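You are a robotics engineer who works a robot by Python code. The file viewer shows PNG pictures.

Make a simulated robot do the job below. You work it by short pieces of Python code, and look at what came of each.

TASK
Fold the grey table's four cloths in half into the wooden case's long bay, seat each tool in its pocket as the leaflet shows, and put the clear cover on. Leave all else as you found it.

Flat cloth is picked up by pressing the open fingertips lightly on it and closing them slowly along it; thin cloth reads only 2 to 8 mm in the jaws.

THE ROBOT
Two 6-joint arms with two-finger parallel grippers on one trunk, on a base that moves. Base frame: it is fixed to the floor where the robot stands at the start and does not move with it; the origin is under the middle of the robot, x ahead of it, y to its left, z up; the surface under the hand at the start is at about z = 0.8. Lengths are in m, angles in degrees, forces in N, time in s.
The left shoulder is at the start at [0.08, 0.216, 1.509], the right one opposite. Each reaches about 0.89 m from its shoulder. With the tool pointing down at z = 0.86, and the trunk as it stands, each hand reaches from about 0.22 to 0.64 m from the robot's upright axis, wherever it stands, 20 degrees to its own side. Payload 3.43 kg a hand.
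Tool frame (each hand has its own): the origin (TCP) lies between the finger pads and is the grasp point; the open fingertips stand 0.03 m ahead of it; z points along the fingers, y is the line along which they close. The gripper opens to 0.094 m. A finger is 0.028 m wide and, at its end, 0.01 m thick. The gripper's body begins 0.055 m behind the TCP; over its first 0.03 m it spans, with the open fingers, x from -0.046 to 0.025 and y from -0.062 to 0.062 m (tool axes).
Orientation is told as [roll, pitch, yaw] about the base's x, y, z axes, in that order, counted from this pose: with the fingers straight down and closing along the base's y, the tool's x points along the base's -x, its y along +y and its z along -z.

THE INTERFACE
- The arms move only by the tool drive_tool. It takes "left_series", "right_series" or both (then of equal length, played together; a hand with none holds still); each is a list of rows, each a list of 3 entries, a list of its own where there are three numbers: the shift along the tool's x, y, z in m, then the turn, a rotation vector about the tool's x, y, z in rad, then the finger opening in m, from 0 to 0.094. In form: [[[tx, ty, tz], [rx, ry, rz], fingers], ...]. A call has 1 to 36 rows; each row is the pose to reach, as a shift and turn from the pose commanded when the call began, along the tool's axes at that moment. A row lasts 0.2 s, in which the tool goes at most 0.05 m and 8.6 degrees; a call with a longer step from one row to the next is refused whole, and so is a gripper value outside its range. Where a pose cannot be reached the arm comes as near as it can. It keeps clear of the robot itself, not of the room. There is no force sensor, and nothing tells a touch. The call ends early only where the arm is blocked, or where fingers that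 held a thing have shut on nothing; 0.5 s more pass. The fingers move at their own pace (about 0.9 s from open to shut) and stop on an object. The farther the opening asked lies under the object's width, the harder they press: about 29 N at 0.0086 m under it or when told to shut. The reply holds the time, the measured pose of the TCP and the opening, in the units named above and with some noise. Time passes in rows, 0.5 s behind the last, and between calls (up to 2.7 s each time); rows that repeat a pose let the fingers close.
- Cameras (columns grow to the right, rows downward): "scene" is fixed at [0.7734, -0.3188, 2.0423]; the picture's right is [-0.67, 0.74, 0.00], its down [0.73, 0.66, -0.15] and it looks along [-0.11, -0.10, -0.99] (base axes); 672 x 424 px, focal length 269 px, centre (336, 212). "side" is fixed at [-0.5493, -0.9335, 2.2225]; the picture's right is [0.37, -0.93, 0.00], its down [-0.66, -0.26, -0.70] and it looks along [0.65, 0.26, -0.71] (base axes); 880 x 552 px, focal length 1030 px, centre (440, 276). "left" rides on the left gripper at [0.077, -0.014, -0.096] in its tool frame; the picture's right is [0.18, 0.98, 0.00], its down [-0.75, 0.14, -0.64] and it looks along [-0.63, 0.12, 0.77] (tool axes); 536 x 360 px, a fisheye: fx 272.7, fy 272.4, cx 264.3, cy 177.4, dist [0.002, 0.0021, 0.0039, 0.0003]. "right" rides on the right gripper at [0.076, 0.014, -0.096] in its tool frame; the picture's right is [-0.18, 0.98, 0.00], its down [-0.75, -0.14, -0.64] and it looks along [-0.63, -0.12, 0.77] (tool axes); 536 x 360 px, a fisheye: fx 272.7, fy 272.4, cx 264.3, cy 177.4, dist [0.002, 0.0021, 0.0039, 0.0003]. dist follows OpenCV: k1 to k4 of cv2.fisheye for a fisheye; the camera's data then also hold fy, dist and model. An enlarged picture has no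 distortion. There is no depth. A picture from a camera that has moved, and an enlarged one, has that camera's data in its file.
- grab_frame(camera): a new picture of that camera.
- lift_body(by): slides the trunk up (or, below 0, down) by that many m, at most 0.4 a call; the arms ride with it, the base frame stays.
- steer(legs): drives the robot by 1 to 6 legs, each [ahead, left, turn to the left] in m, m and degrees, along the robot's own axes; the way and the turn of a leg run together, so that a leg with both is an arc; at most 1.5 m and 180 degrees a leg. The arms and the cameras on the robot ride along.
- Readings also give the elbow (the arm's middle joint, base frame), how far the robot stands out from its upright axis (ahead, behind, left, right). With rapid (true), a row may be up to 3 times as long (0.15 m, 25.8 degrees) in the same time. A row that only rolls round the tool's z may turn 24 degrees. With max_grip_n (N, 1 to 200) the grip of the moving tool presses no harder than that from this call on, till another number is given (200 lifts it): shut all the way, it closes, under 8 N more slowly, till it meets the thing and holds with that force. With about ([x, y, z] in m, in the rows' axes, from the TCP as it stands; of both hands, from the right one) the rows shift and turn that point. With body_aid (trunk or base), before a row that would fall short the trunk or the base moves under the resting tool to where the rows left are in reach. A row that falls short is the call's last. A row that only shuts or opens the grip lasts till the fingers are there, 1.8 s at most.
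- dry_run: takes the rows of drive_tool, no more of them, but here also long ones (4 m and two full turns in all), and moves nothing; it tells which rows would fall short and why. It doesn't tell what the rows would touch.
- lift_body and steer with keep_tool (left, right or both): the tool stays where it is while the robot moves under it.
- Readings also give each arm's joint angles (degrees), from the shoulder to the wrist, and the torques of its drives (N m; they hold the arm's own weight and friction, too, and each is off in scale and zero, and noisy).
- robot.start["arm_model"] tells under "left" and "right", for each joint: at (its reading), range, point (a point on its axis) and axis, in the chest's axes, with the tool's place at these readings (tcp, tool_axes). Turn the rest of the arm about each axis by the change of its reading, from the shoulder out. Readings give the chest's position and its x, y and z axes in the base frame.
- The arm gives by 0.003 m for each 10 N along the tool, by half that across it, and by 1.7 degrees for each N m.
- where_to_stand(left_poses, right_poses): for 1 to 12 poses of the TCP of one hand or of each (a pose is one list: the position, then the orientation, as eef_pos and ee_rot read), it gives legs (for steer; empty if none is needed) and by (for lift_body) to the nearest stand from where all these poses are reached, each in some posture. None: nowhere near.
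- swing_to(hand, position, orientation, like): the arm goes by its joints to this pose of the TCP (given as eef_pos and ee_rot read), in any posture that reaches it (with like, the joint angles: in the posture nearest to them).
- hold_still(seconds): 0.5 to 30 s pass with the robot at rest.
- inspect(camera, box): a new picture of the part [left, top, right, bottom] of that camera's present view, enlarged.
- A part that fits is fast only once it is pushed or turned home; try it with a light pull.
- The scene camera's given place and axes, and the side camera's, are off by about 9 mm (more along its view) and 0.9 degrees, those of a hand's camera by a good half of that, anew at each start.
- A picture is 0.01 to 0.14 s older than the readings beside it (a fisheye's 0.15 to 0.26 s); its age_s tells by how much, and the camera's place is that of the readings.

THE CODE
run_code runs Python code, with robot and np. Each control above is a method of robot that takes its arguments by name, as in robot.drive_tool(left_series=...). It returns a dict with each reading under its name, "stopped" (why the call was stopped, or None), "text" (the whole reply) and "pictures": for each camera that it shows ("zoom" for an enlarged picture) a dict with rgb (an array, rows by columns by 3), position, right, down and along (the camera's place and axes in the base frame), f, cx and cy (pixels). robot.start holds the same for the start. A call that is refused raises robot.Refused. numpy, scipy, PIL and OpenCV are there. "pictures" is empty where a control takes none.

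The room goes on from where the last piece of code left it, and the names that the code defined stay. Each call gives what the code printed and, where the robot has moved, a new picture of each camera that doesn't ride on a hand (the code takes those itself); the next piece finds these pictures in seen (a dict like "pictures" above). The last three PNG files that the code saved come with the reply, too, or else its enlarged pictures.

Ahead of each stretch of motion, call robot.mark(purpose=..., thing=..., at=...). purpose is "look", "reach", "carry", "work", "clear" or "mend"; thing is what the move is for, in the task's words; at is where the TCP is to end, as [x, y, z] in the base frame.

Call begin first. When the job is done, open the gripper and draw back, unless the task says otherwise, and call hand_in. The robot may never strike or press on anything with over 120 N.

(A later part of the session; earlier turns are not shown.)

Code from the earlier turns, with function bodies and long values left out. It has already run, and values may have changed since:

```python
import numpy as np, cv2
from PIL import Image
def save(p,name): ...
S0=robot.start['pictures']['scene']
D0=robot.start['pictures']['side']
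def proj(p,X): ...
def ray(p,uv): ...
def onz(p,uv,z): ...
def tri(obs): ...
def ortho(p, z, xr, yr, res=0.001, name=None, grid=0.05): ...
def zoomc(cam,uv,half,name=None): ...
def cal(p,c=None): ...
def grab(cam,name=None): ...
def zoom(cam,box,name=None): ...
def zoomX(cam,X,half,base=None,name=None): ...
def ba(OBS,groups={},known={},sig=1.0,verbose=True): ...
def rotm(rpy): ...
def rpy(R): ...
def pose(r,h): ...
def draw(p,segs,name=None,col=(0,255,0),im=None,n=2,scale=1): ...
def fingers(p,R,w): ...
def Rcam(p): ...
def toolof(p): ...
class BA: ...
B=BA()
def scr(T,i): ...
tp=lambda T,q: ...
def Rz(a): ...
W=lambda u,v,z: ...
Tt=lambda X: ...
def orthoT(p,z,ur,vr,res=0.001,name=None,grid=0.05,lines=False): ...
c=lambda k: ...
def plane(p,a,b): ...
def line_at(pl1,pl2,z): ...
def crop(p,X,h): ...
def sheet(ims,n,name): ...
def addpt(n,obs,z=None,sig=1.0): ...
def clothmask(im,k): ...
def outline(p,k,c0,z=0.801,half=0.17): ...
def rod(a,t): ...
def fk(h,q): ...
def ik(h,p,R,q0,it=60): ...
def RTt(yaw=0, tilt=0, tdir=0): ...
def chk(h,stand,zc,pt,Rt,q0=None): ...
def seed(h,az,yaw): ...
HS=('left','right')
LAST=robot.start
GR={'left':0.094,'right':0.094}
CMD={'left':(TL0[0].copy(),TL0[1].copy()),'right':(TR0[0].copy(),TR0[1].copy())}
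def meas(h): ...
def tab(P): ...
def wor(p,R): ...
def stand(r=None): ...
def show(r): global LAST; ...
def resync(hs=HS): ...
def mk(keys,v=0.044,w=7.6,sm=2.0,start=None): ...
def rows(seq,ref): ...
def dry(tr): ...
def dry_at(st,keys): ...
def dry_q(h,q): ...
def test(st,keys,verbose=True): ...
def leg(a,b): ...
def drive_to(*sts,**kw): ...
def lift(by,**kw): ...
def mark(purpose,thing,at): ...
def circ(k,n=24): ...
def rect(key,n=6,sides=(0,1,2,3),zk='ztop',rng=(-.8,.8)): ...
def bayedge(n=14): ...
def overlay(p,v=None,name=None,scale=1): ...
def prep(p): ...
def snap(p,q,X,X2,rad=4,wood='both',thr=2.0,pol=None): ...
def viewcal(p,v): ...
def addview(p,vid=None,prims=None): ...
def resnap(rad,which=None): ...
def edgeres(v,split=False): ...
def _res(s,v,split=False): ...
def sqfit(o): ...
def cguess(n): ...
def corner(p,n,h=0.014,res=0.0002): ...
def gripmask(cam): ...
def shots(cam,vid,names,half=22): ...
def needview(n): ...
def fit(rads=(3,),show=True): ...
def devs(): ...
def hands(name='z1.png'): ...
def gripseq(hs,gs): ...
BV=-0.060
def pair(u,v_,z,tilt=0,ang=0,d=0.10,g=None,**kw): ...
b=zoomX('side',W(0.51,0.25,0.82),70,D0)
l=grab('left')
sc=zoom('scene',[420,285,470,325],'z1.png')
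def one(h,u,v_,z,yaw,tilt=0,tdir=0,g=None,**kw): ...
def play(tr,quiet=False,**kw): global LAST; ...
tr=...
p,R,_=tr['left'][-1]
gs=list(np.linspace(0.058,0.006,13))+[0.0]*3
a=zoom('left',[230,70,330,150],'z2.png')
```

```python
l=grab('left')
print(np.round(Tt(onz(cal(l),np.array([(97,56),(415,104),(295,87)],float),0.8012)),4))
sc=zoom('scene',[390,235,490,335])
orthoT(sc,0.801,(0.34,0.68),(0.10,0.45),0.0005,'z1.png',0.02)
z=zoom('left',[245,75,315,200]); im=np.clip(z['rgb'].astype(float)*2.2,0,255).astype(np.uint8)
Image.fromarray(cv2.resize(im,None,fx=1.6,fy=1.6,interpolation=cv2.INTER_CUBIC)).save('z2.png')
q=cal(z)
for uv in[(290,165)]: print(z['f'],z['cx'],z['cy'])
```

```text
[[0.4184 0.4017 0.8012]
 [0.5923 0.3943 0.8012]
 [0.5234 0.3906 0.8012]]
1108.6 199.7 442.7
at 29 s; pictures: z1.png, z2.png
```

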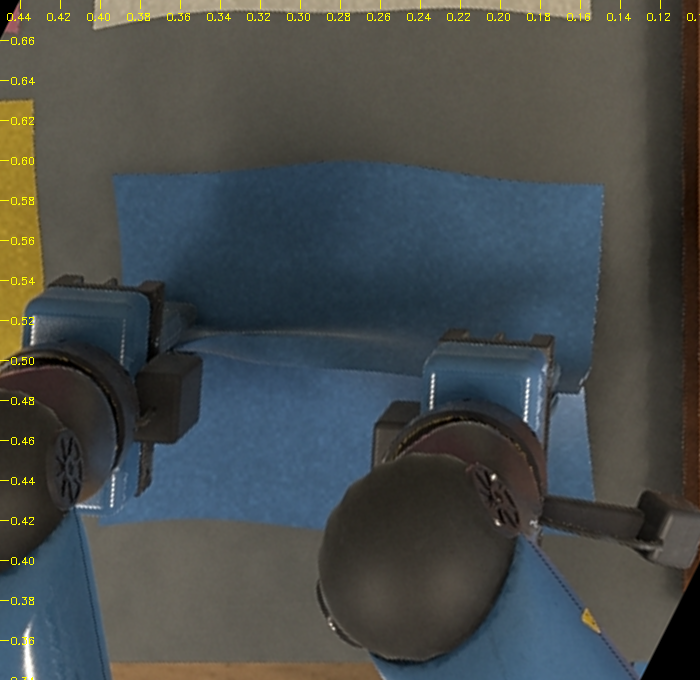

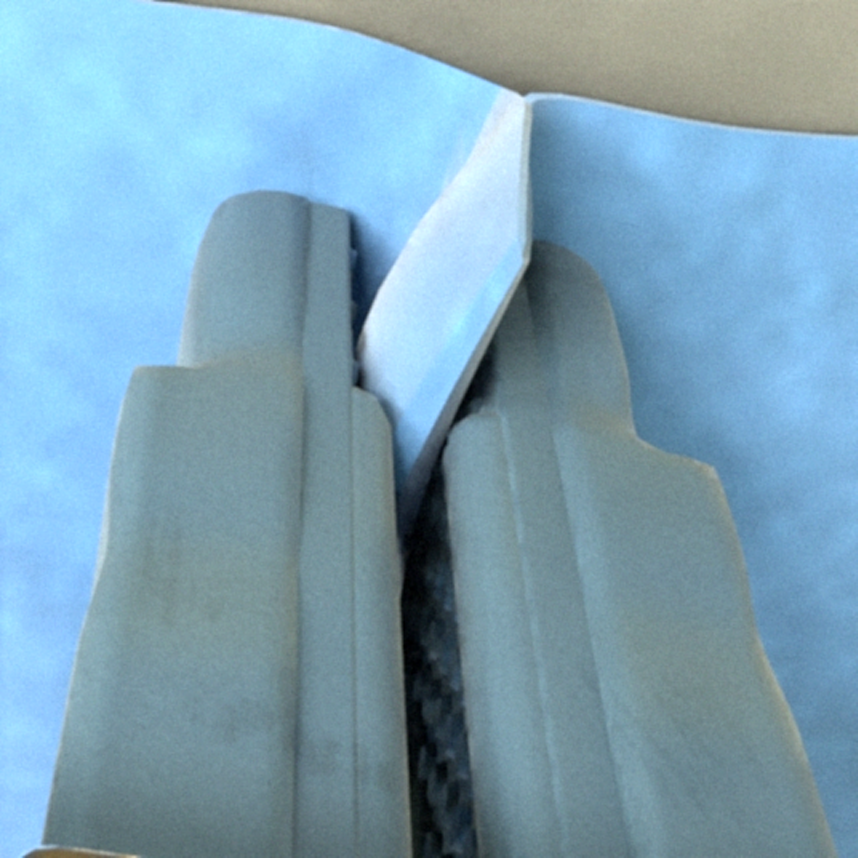

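```python
mark('carry','blue cloth',(0.5155,0.366,0.865))
tr=mk([one('left',0.5155,0.366,0.807,-94,n=4),one('left',0.5155,0.366,0.835,-94,n=3)],sm=1.0)
r=play(tr); devs(); hands()
z=zoom('left',[225,50,345,190]); im=np.clip(z['rgb'].astype(float)*1.6,0,255).astype(np.uint8); Image.fromarray(im).save('z2.png')
```

```text
t 30.9 stopped None stand [0.    0.08  0.054 1.409]
  left [0.5166 0.3659 0.8642] [  0.    0.1 -94. ] grip 0.0062 err [ 1.1 -0.1 -0.8] q [9.0, 13.8, 0.0, 83.5, -0.1, -97.2, -103.1]
  right [0.5037 0.1771 0.8804] [ 0.1 -0.  86.3] grip 0.002 err [ 0.5 -0.2 -0.1] q [-36.4, 28.9, 0.0, 63.4, 0.0, -92.4, -49.9]
left dev mm [ 0.3  0.4 -0. ] deg [-0.07  0.01  0.03] tq [0.0, 12.18, -1.09, 7.02, -0.02, -0.02, 0.17]
right dev mm [-0.   0.  -0.1] deg [ 0.03 -0.04 -0.  ] tq [0.08, 18.21, 0.18, 7.13, 0.01, -0.05, 0.06]
at 31 s; pictures: scene, side, z1.png, z2.png
```

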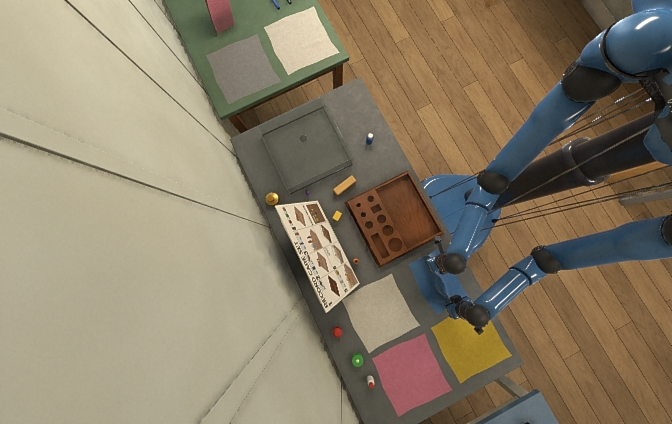

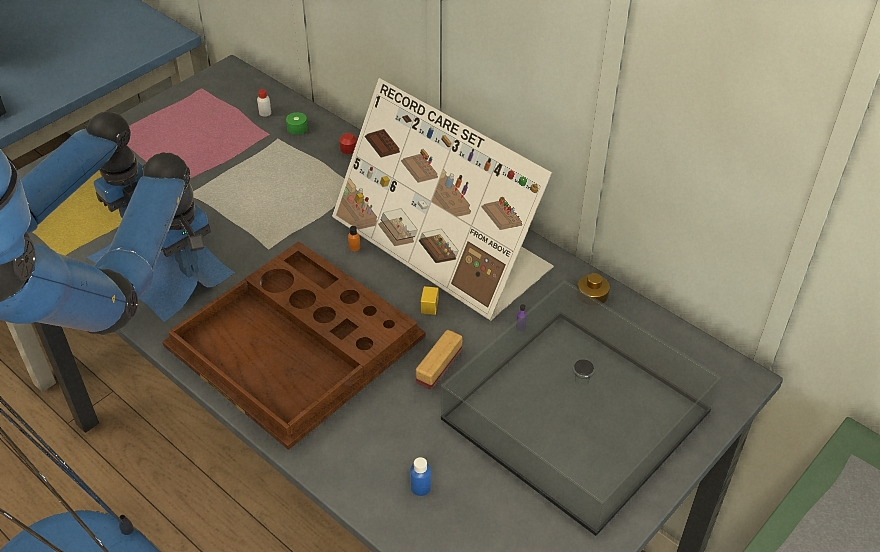

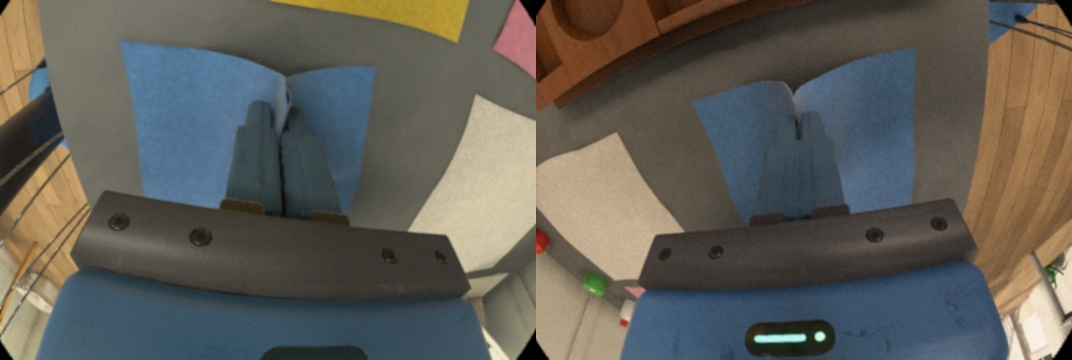

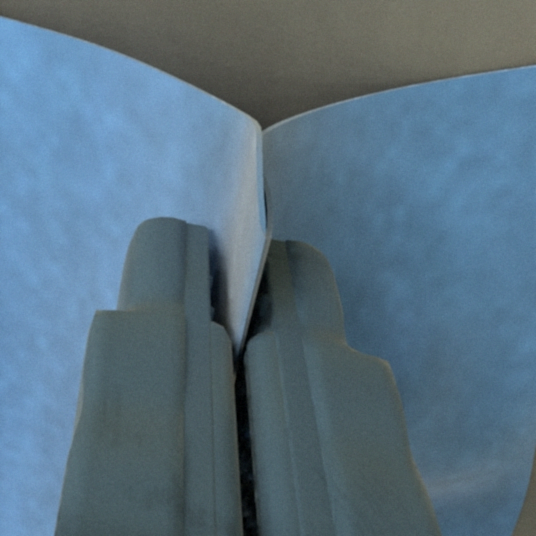

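```python
def pair(u,v_,z,tilt=0,ang=0,d=0.10,g=None,off=(0,0),**kw):
    k=dict(kw); A=Rz(np.radians(ang))
    for h,s,o in(('left',1,off[0]),('right',-1,off[1])):
        R=A@RTt(-90*s,tilt,0); k[h]=(np.array([u,v_,z])+A@np.array([0,s*d,0])+(o-0.03)*R[:,2],R,g)
    return k
kw=dict(d=0.0947,off=(0.015,0))
mark('carry','blue cloth',(0.535,BV,0.985))
tr=mk([pair(0.5093,0.2715,0.89,0,-3.7,v=0.02,**kw),pair(0.5093,0.2715,0.94,5,-3.7,v=0.025,**kw),pair(0.515,0.21,0.968,12,-2,v=0.03,**kw),pair(0.535,BV,0.965,20,0,v=0.03,**kw)],sm=3)
t=dry(tr); print(len(tr['left']),t); assert 'every' in t
r=play(tr)
devs(); hands(); zoomX('side',W(0.535,BV,0.90),130,D0,'z2.png'); zoomX('scene',W(0.535,BV,0.90),55,S0,'z3.png');
```

```text
19 every row is in reach
t 35.6 stopped None stand [0.    0.08  0.054 1.409]
  left [0.5298 0.0339 0.9778] [ 19.9  -0.1 -90.2] grip 0.0062 err [-0.  -0.8 -1.3] q [-34.6, 19.4, 0.0, 93.9, -11.1, -96.5, -58.6]
  right [ 0.5248 -0.155   0.9934] [-19.9   0.   90. ] grip 0.002 err [ 0.  -0.3  0.2] q [3.0, 7.5, 0.0, 113.5, 1.0, -101.1, -92.6]
left dev mm [-0.9 -0.3 -0.7] deg [-0.21  0.15 -0.19] tq [-0.4, 13.72, -1.27, 6.81, -0.41, 0.47, 0.19]
right dev mm [-0.4 -0.2 -0. ] deg [ 0.07  0.14 -0.04] tq [0.1, 11.72, 0.18, 6.96, -0.01, 0.39, 0.07]
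at 36 s; pictures: scene, side, z1.png, z2.png, z3.png
```

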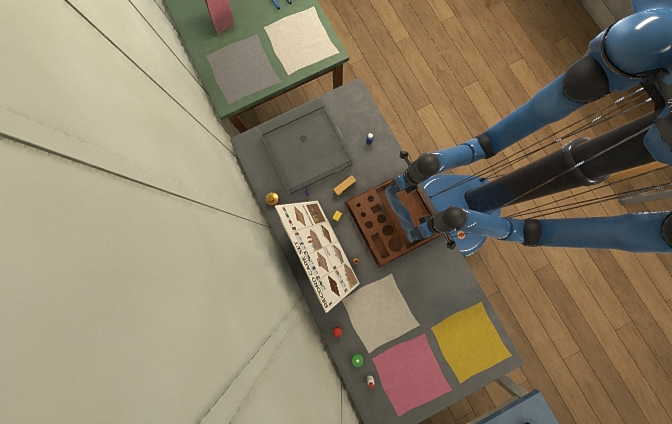

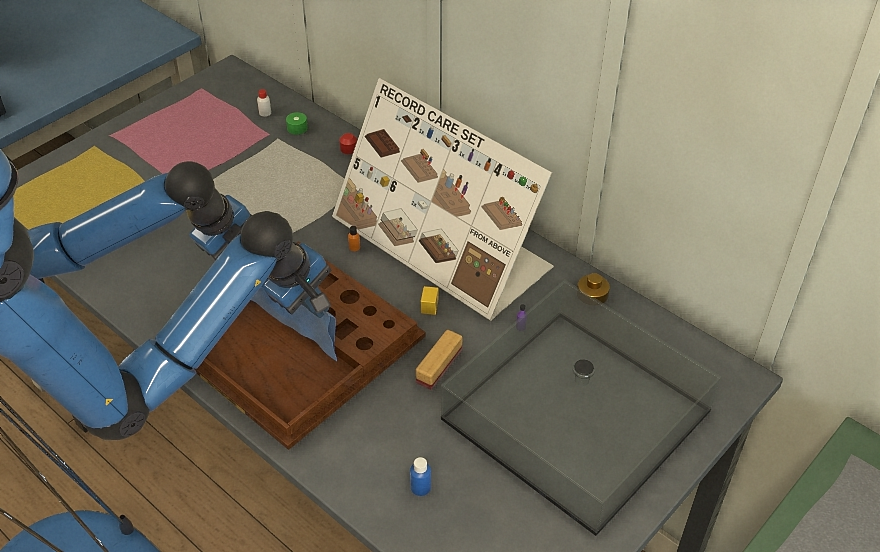

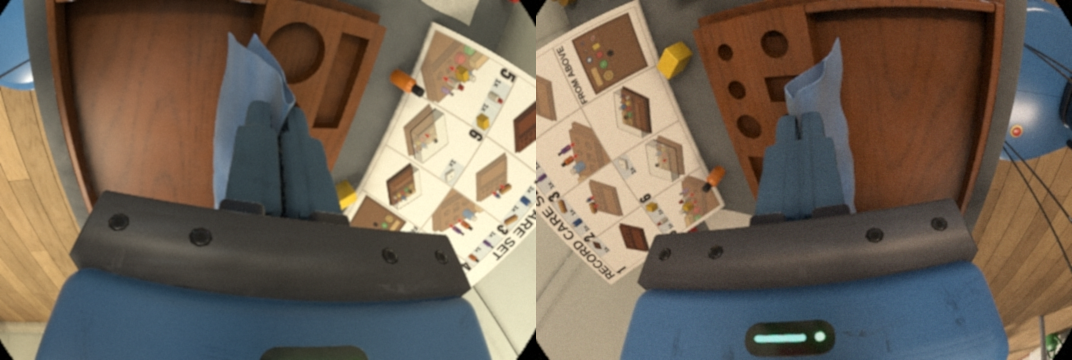

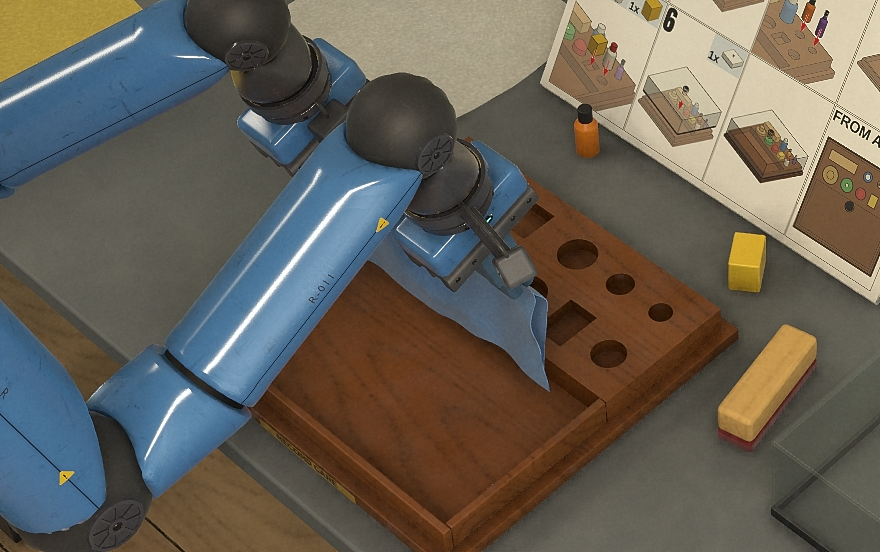

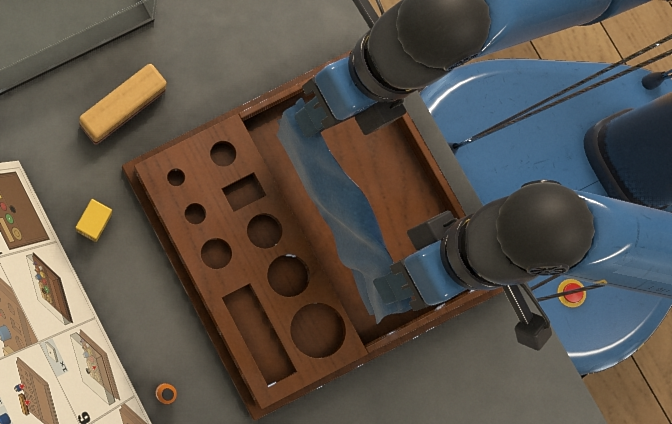

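```python
rr=grab('right'); ll=grab('left'); sd=zoomX('side',W(0.535,BV,0.90),130,D0); sc=zoomX('scene',W(0.535,BV,0.90),55,S0)
X,res=tri([(cal(rr),(302,37)),(cal(sd),(549,391))]); print(np.round(Tt(X),4),res)
for uv in[(229,32),(255,33)]:
    print([np.round(Tt(onz(cal(ll),np.array(uv,float),z)),3) for z in(0.85,0.865,0.88)])
a=zoom('right',[160,0,320,160]); b=zoom('left',[210,0,390,160]); sheet([b['rgb'],a['rgb']],2,'z1.png')
addview(a,'r4',['white','purple','orange','blue','yellow','far','lr']); addview(b,'l4',['brass','brush','far','lr'])
fit((4,3)); print([(len(r),round(float(np.median(np.abs(r)))*0.8,2)) for r in edgeres(B.v,True)])
for k in('zt','ztop','V_r4','V_l4','P_white','P_brass'): print(k,np.round(B.v[k],4))
```

```text
[ 0.5329 -0.1871  0.8593] [array([0.5, 0.3]), array([ 0.6, -0.2])]
[array([0.534, 0.063, 0.85 ]), array([0.531, 0.066, 0.865]), array([0.527, 0.069, 0.88 ])]
[array([0.556, 0.065, 0.85 ]), array([0.551, 0.067, 0.865]), array([0.545, 0.07 , 0.88 ])]
scene [-4.1 -5.6 11.6] [ 0.12 -0.75 -0.22] sd [2.1 1.9 1. ] [0.09 0.1  0.04]
side [2.5 1.6 3.5] [-0.55  0.2   0.03] sd [1.2 1.2 1.5] [0.04 0.04 0.03]
left [-4.7  5.9  4.6] [ 0.27  0.13 -0.6 ] sd [0.2 0.3 0.5] [0.05 0.05 0.05]
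right [-2.1  2.6 -9.5] [-0.3   0.34  0.01] sd [0.1 0.3 0.5] [0.06 0.05 0.04]
cost 131.612196114109 1908
[(231, 0.18), (248, 0.1), (248, 0.1), (126, 0.09), (163, 0.11), (241, 0.19), (57, 0.17), (36, 0.17), (50, 0.19), (115, 0.1), (57, 0.17)]
zt [0.8011]
ztop [0.8399]
V_r4 [ 0.      0.0002 -0.0003 -0.0004 -0.0006  0.0004]
V_l4 [-0.0001 -0.      0.0003 -0.0002  0.0002 -0.0002]
P_white [ 0.6036 -0.1818  0.0151]
P_brass [0.603  0.0477 0.0312]
at 39 s; pictures: z1.png
```

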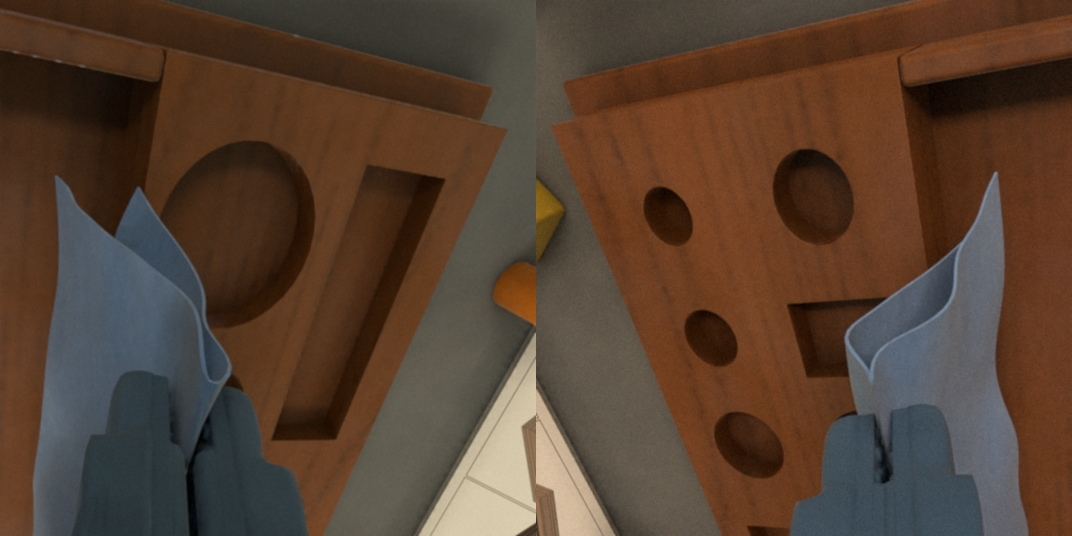

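```python
def pair2(uR,zR,uL,zL,tilt,d,v_=None,g=None,**kw):
    v_=BV if v_ is None else v_; k=dict(kw)
    k.update(one('left',uL,v_+d,zL,-90,tilt,0,g)); k.update(one('right',uR,v_-d,zR,90,tilt,0,g)); return k
mark('work','blue cloth',(0.425,BV,0.857))
keys=[pair2(0.548,0.932,0.550,0.918,20,0.097,v=0.018),pair2(0.538,0.913,0.540,0.898,22,0.098,v=0.015),pair2(0.505,0.890,0.511,0.878,28,0.098,v=0.015),
      pair2(0.470,0.861,0.480,0.853,35,0.098,v=0.015),pair2(0.443,0.834,0.457,0.834,40,0.098,v=0.015)]
tr=mk(keys,sm=2); t=dry(tr); print(len(tr['left']),t)
rel=[pair2(0.443-0.035*.643,0.834+0.035*.766,0.457-0.045*.643,0.834+0.045*.766,40,0.098),pair2(0.425,0.90,0.43,0.90,25,0.098)]
print(dry(mk(keys+rel)))
assert 'every' in t
r=play(tr); devs(); hands(); zoomX('side',W(0.48,BV,0.84),120,D0,'z2.png'); zoomX('scene',W(0.48,BV,0.84),45,S0,'z3.png');
```

```text
15 every row is in reach
every row is in reach
t 42.6 stopped None stand [0.    0.08  0.054 1.409]
  left [0.4383 0.0379 0.855 ] [ 40.1   0.2 -90. ] grip 0.0062 err [ 0.6 -0.1 -2. ] q [-48.8, -1.8, 0.0, 92.4, -32.3, -65.5, -34.3]
  right [ 0.4245 -0.1579  0.8576] [-40.    0.1  90.1] grip 0.002 err [0.8 0.1 0.6] q [6.0, -22.2, 0.0, 110.8, 5.1, -48.9, -98.0]
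left dev mm [-0.2  0.4 -1.5] deg [ 0.04 -0.06 -0.03] tq [-0.01, 7.86, -1.05, 7.11, -0.66, 0.32, 0.09]
right dev mm [0.4 0.3 0.1] deg [-0.03  0.08  0.09] tq [0.2, 2.99, 0.1, 7.49, -0.04, 0.85, 0.07]
at 43 s; pictures: scene, side, z1.png, z2.png, z3.png
```

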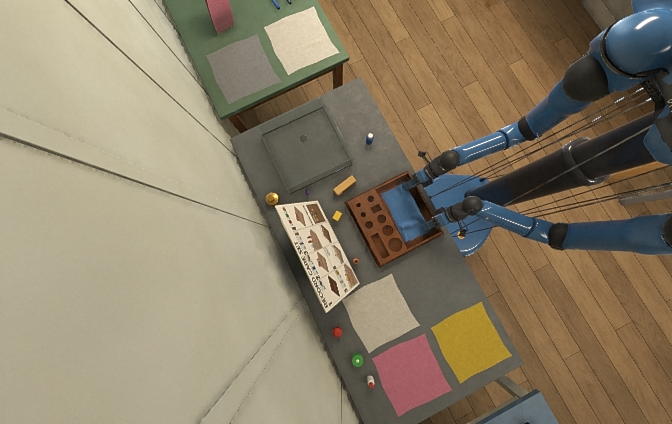

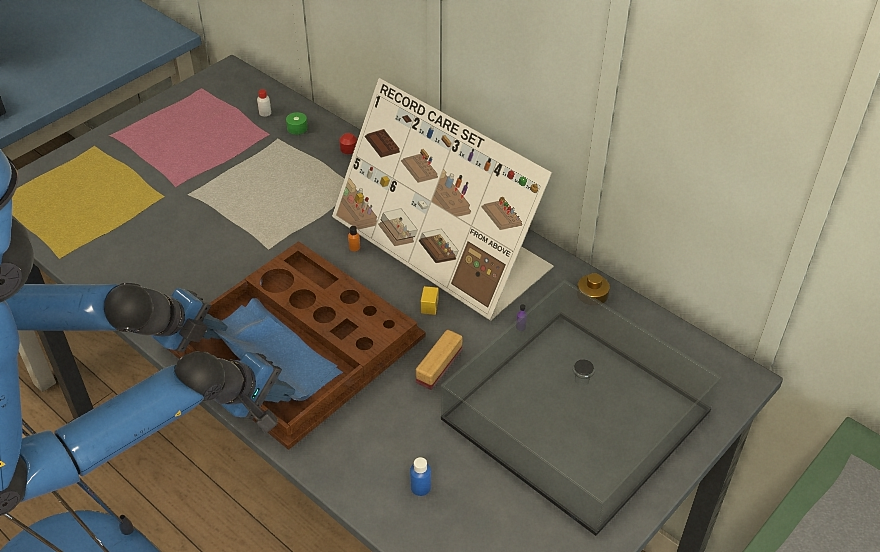

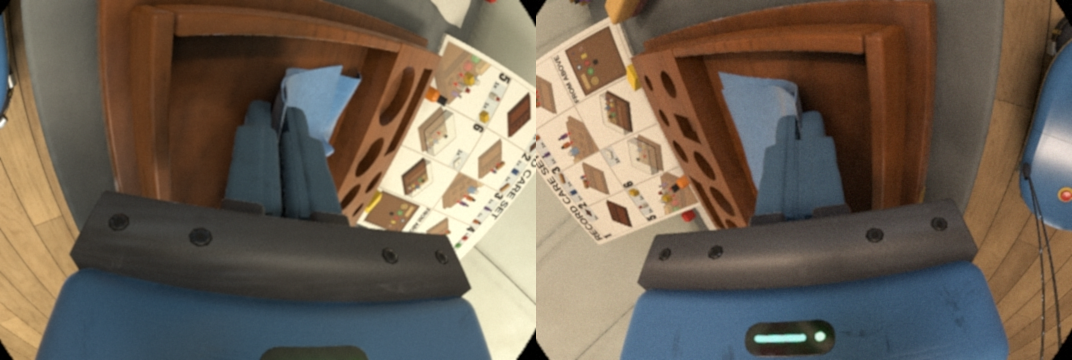

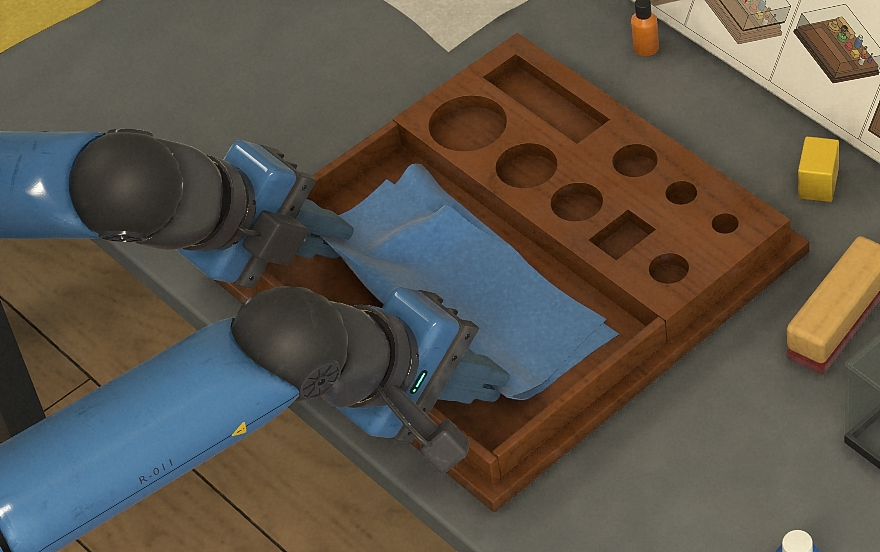

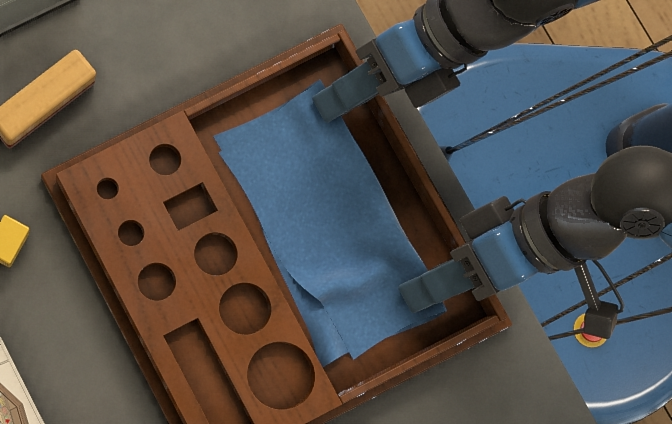

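```python
def bayview(name='z1.png',z=0.82): 
    p=zoomX('scene',W(0.48,BV,0.83),38,S0); return orthoT(p,z,(0.37,0.60),(-0.24,0.12),0.0004,name,0.02)
a=bayview(None)
mark('clear','blue cloth',(0.425,BV,0.93))
k0=pair2(0.443,0.834,0.457,0.834,40,0.098,g=0.018)
tr={h:[(k0[h][0],k0[h][1],0.018)] for h in HS}
GR.update(left=0.018,right=0.018)
t2=mk([pair2(0.443-0.035*.643,0.834+0.035*.766,0.457-0.045*.643,0.834+0.045*.766,40,0.098,v=0.012),pair2(0.43,0.905,0.43,0.905,25,0.098,v=0.03,g=0.04)],sm=2)
for h in HS: tr[h]+=t2[h]
r=play(tr)
b=bayview(None); sheet([a,b],1,'z1.png'); zoomX('side',W(0.48,BV,0.84),100,D0,'z2.png'); hands('z3.png');
```

```text
t 48.5 stopped None stand [-0.     0.08   0.054  1.409]
  left [0.4173 0.0371 0.9315] [ 25.2   0.  -90.2] grip 0.0402 err [ 0.  -0.9 -0.7] q [-45.9, 1.7, 0.0, 107.5, -17.7, -90.9, -47.5]
  right [ 0.4165 -0.1585  0.9326] [-25.1   0.1  90. ] grip 0.0402 err [-0.8 -0.5  0.4] q [5.2, -15.6, 0.0, 124.5, 2.1, -83.9, -95.0]
at 48 s; pictures: scene, side, z1.png, z2.png, z3.png
```

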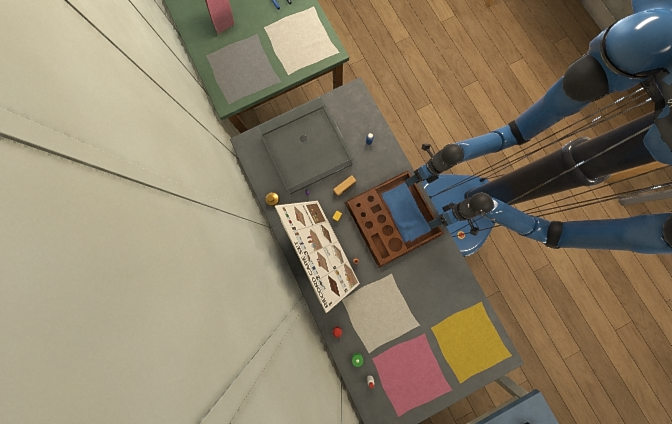

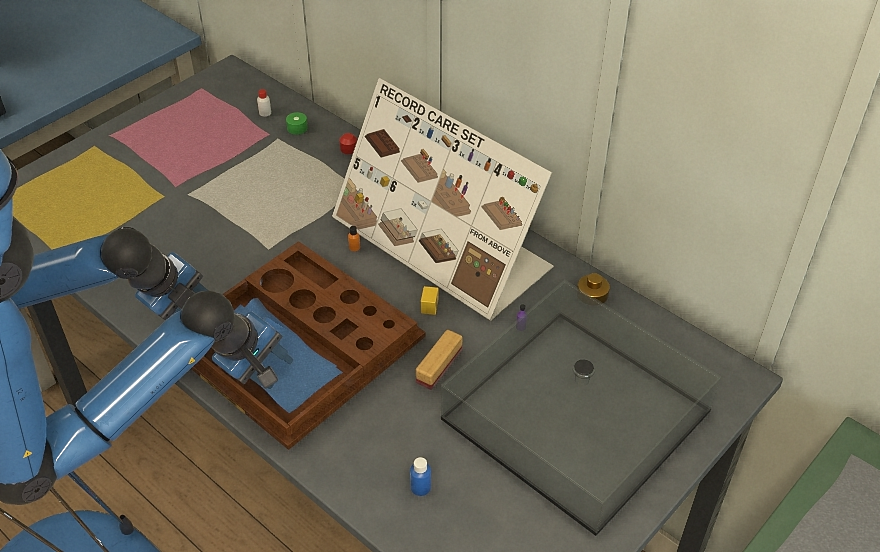

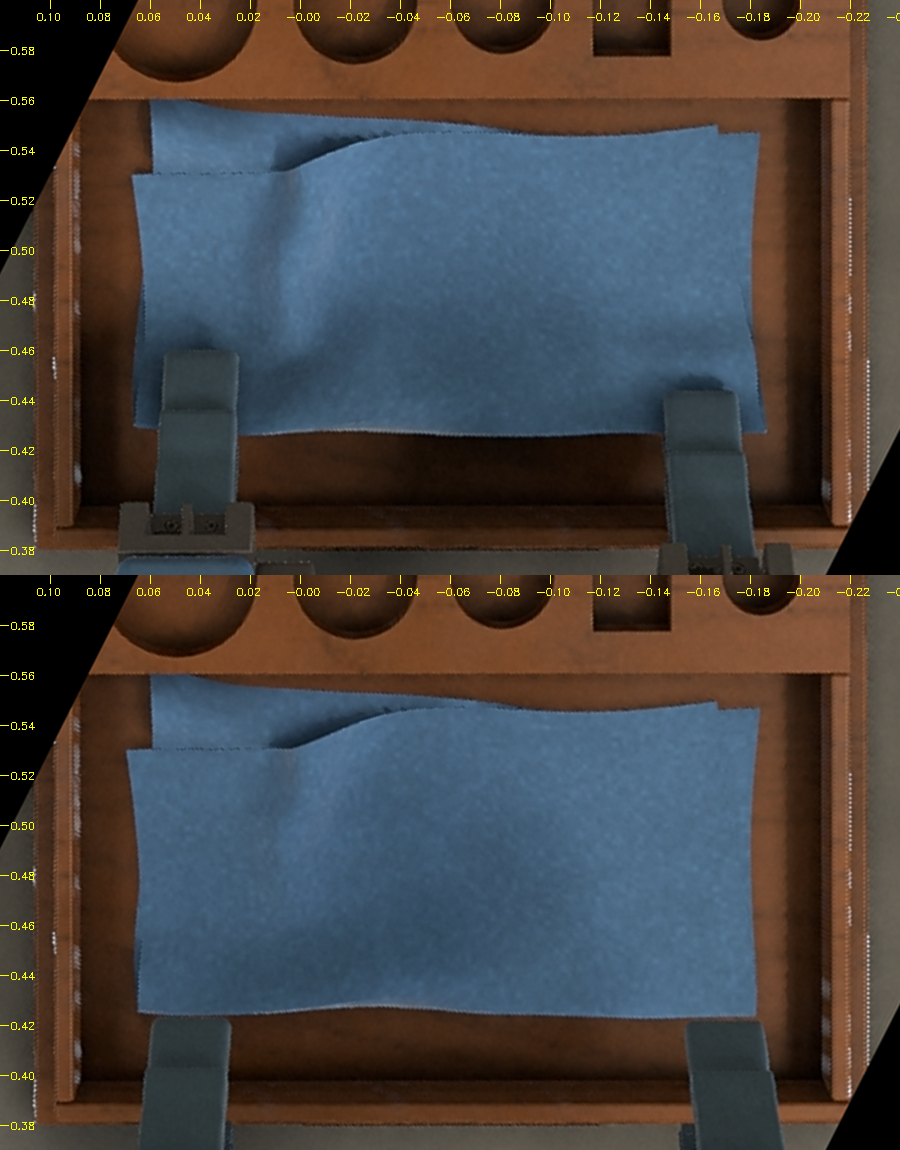

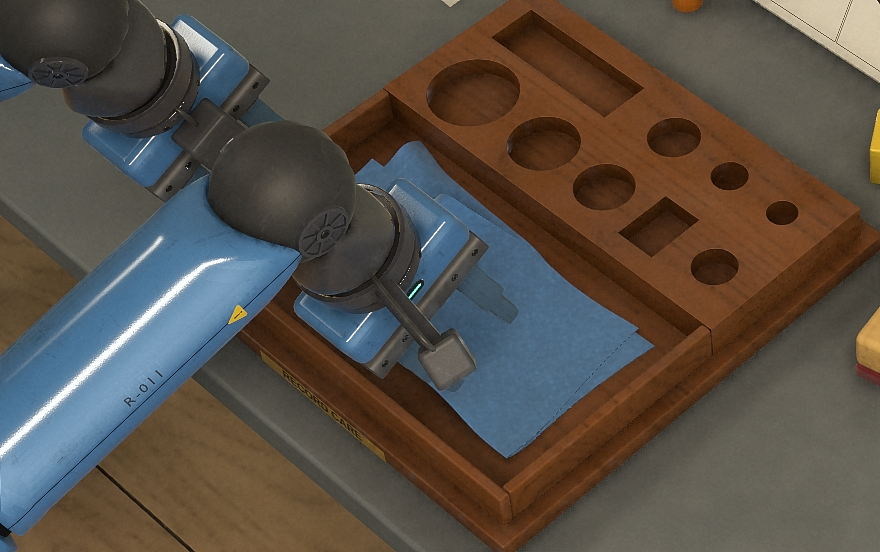

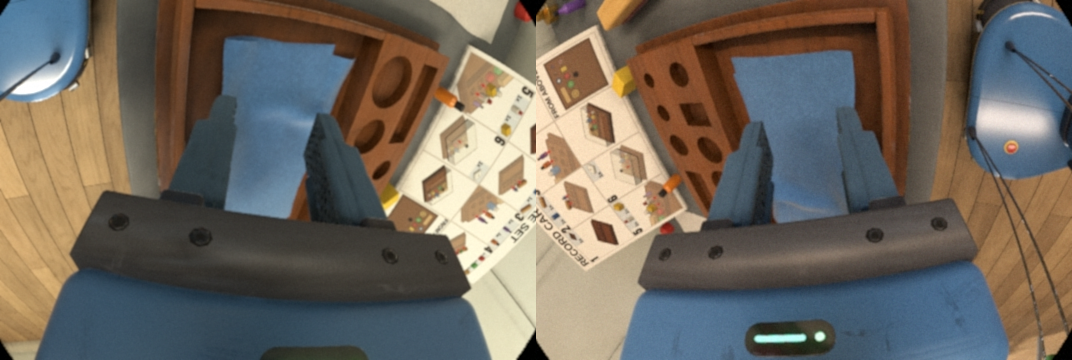

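```python
def bright(im,g=1.5): return np.clip(np.asarray(im).astype(float)*g,0,255).astype(np.uint8)
a=zoom('left',[215,25,375,185]); b=zoom('right',[180,40,340,230]); sheet([bright(a['rgb'],1.2),bright(b['rgb'],1.3)],2,'z1.png')
Image.fromarray(bright(zoomX('side',W(0.54,0.02,0.82),40,D0)['rgb'])).save('z2.png')
Image.fromarray(bright(zoomX('scene',W(0.52,0.0,0.82),20,S0)['rgb'])).save('z3.png')
```

```text
at 48 s; pictures: z1.png, z2.png, z3.png
```

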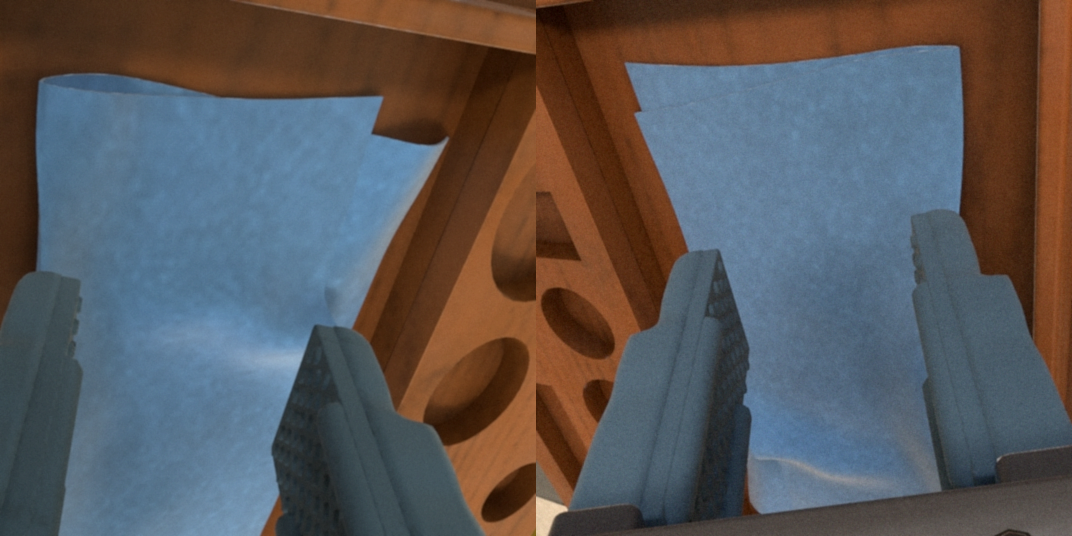

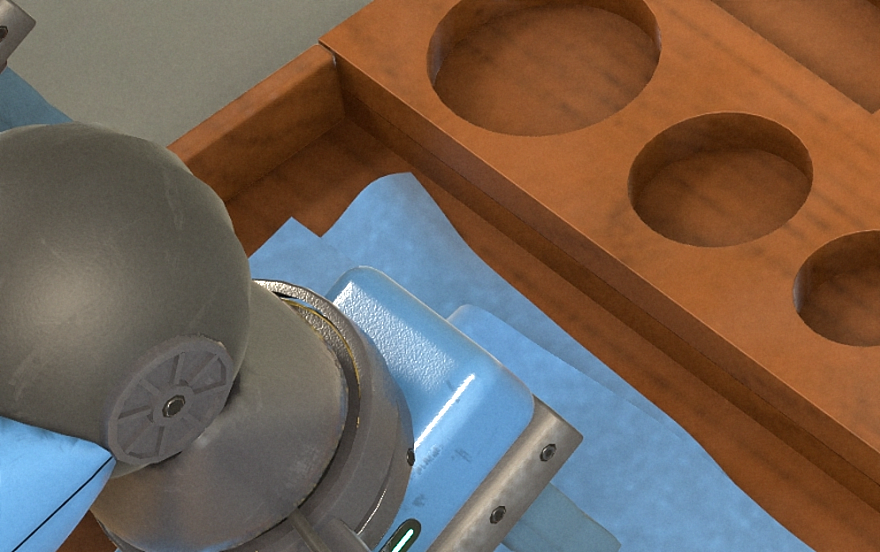

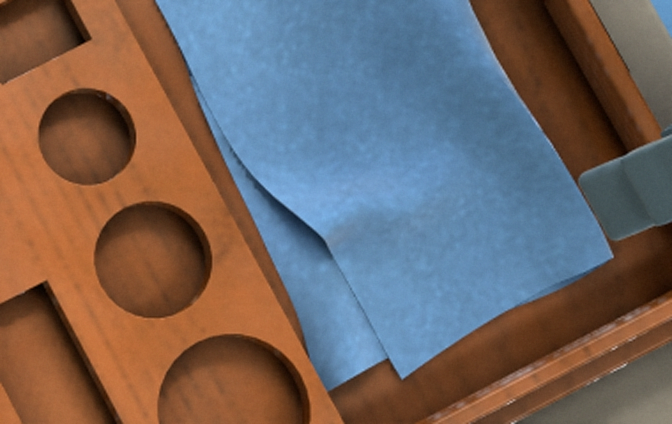

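```python
sdz=zoomX('side',W(0.48,BV,0.84),100,D0); sd2=zoomX('side',W(0.54,0.02,0.82),40,D0)
for n,o in[('lowR',[(b,(89,63)),(sdz,(654,345))]),('topR',[(b,(100,113)),(sdz,(638,330))]),('foldR',[(b,(423,46)),(sdz,(507,458))]),('topL',[(a,(382,96)),(sd2,(290,217))]),('lowL',[(a,(447,137)),(sd2,(411,173))])]:
    X,res=tri([(cal(p),uv) for p,uv in o]); print(n,np.round(Tt(X),4),res)
d=Tt(ray(cal(sd2),np.array([346.,119]))); o=Tt(cal(sd2)['position']); print('floor corner',o+d*(0.5652-o[0])/d[0])
d=Tt(ray(cal(sd2),np.array([334.,54]))); print('top corner',o+d*(0.5652-o[0])/d[0])
```

```text
lowR [ 0.5467 -0.1829  0.8126] [array([-1.3,  1.7]), array([0. , 1.2])]
topR [ 0.5495 -0.1654  0.8117] [array([-0. ,  0.1]), array([0. , 0.1])]
foldR [ 0.4218 -0.1834  0.8191] [array([-2.8, -0.7]), array([-1.2,  0.6])]
topL [0.5293 0.0696 0.8179] [array([-1.8,  0.1]), array([ 0.6, -1.7])]
lowL [0.563  0.0601 0.8153] [array([-1.5,  0.1]), array([ 0.4, -1.6])]
floor corner [0.5652     0.09008375 0.81284271]
top corner [0.5652     0.0898904  0.83847192]
at 48 s; pictures: 389_zoom.png, 390_zoom.png
```

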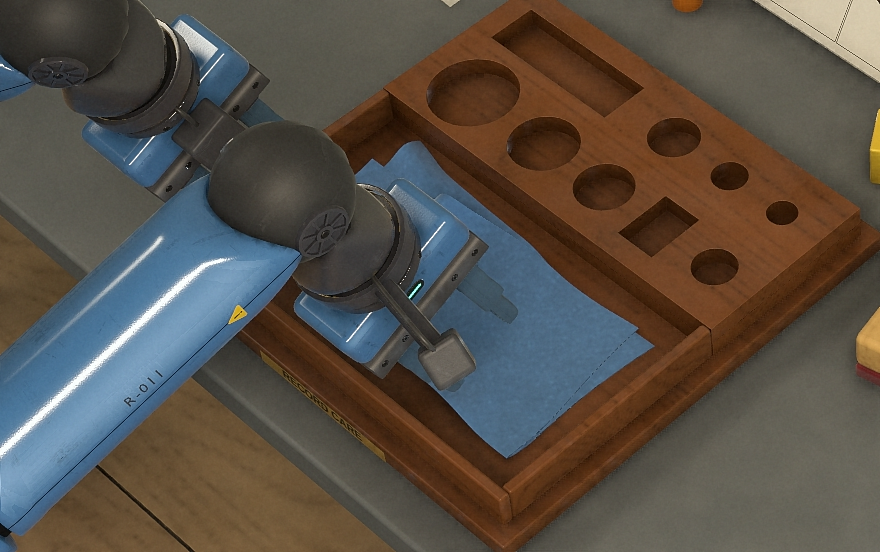

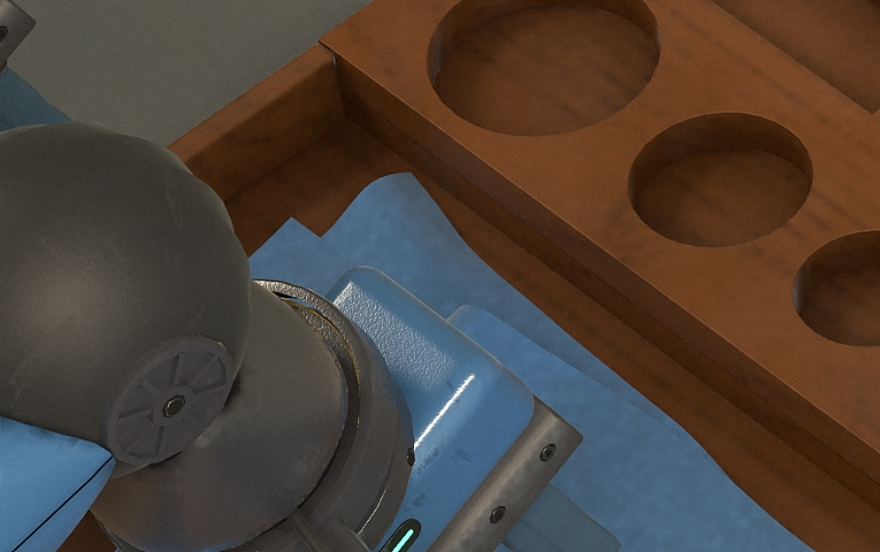

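```python
a2=zoom('right',[190,50,250,110]); a3=zoom('right',[215,175,310,225]); a4=zoom('left',[270,30,365,150])
sheet([bright(a2['rgb'],1.5),bright(a3['rgb'],1.5),bright(a4['rgb'],1.2)],3,'z1.png')
Image.fromarray(bright(zoomX('side',W(0.50,-0.17,0.815),38,D0)['rgb'])).save('z2.png')
```

```text
at 48 s; pictures: z1.png, z2.png
```

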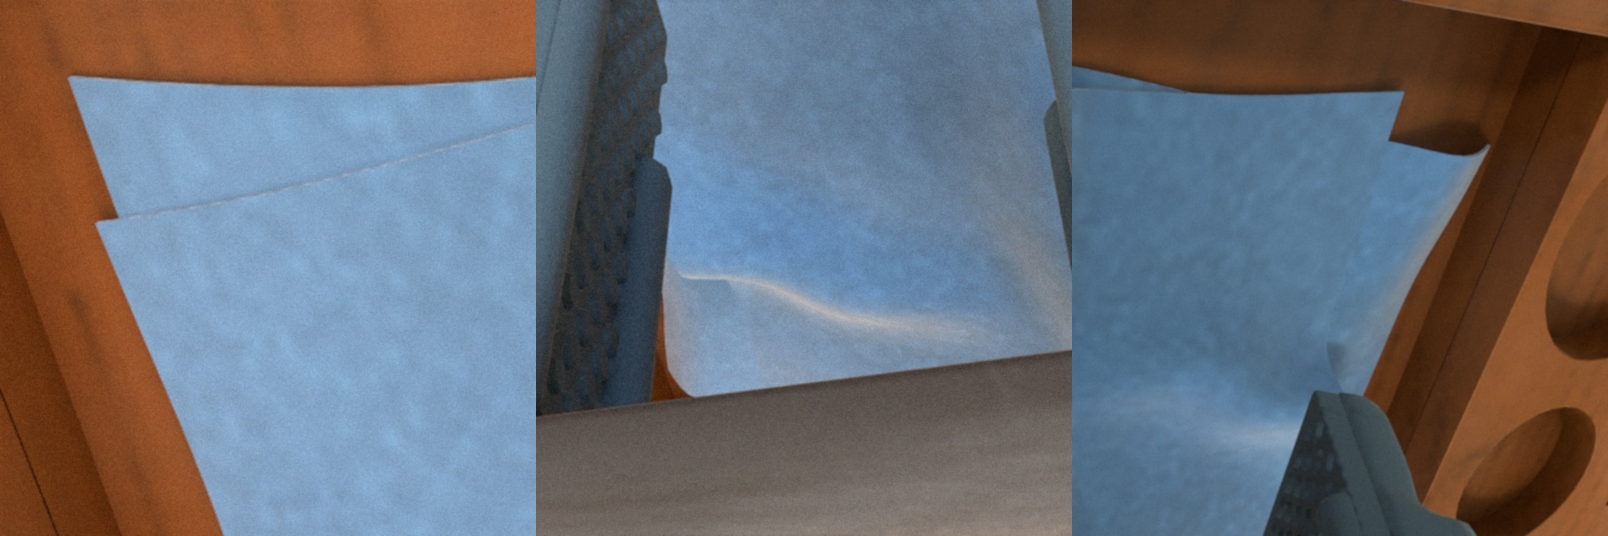

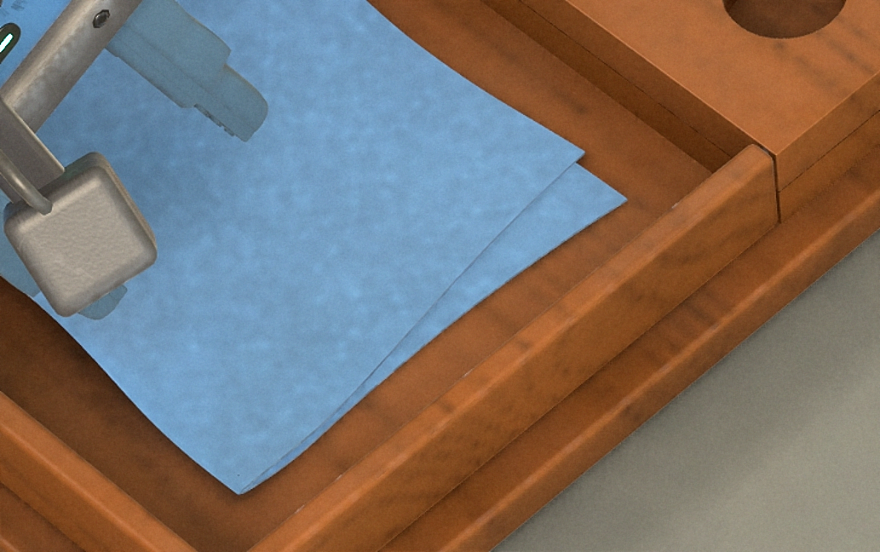

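```python
def two(L,R_,g=None,tilt=0,**kw):
    k=dict(kw); k.update(one('left',*L,-90,tilt,0,g)); k.update(one('right',*R_,90,tilt,0,g)); return k
mark('mend','blue cloth',(0.54,0.046,0.844))
GR.update(left=0.0,right=0.0)
zp=0.8138
keys=[two((0.506,0.048,0.845),(0.526,-0.145,0.845),0.0),two((0.506,0.048,0.82),(0.526,-0.145,0.82),n=1.5),two((0.506,0.048,zp),(0.526,-0.145,zp),n=1.5),two((0.506,0.048,zp),(0.526,-0.145,zp),n=0.8),two((0.518,0.046,zp),(0.5255,-0.150,zp),n=3)]
tr=mk(keys,sm=1.2); t=dry(tr); assert 'every' in t,t
r=play(tr); devs()
a=zoom('left',[170,20,430,200]); b=zoom('right',[110,20,370,200]); sheet([a['rgb'],b['rgb']],2,'z1.png'); bayview('z2.png',0.815); hands('z3.png');
```

```text
t 51.1 stopped None stand [-1.000e-03  8.000e-02  5.900e-02  1.409e+00]
  left [0.518  0.0452 0.8455] [  0.1   0.1 -90.3] grip 0.0 err [-0.  -0.8  1.7] q [-29.9, 25.5, 0.0, 62.5, -0.2, -88.1, -60.5]
  right [ 0.5252 -0.1495  0.8457] [-0.2  0.  90. ] grip 0.0 err [-0.3  0.5  1.9] q [1.9, 14.4, 0.0, 79.2, 0.0, -93.4, -91.8]
left dev mm [-0.8 -0.3  2.4] deg [-0.02 -0.07 -0.2 ] tq [0.12, 13.08, -1.2, 5.08, -0.18, 0.7, 0.18]
right dev mm [-0.8  0.8  1.8] deg [ 0.   -0.19 -0.04] tq [0.53, 12.37, 0.08, 6.47, -0.27, -0.12, 0.09]
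at 51 s; pictures: scene, side, z1.png, z2.png, z3.png
```

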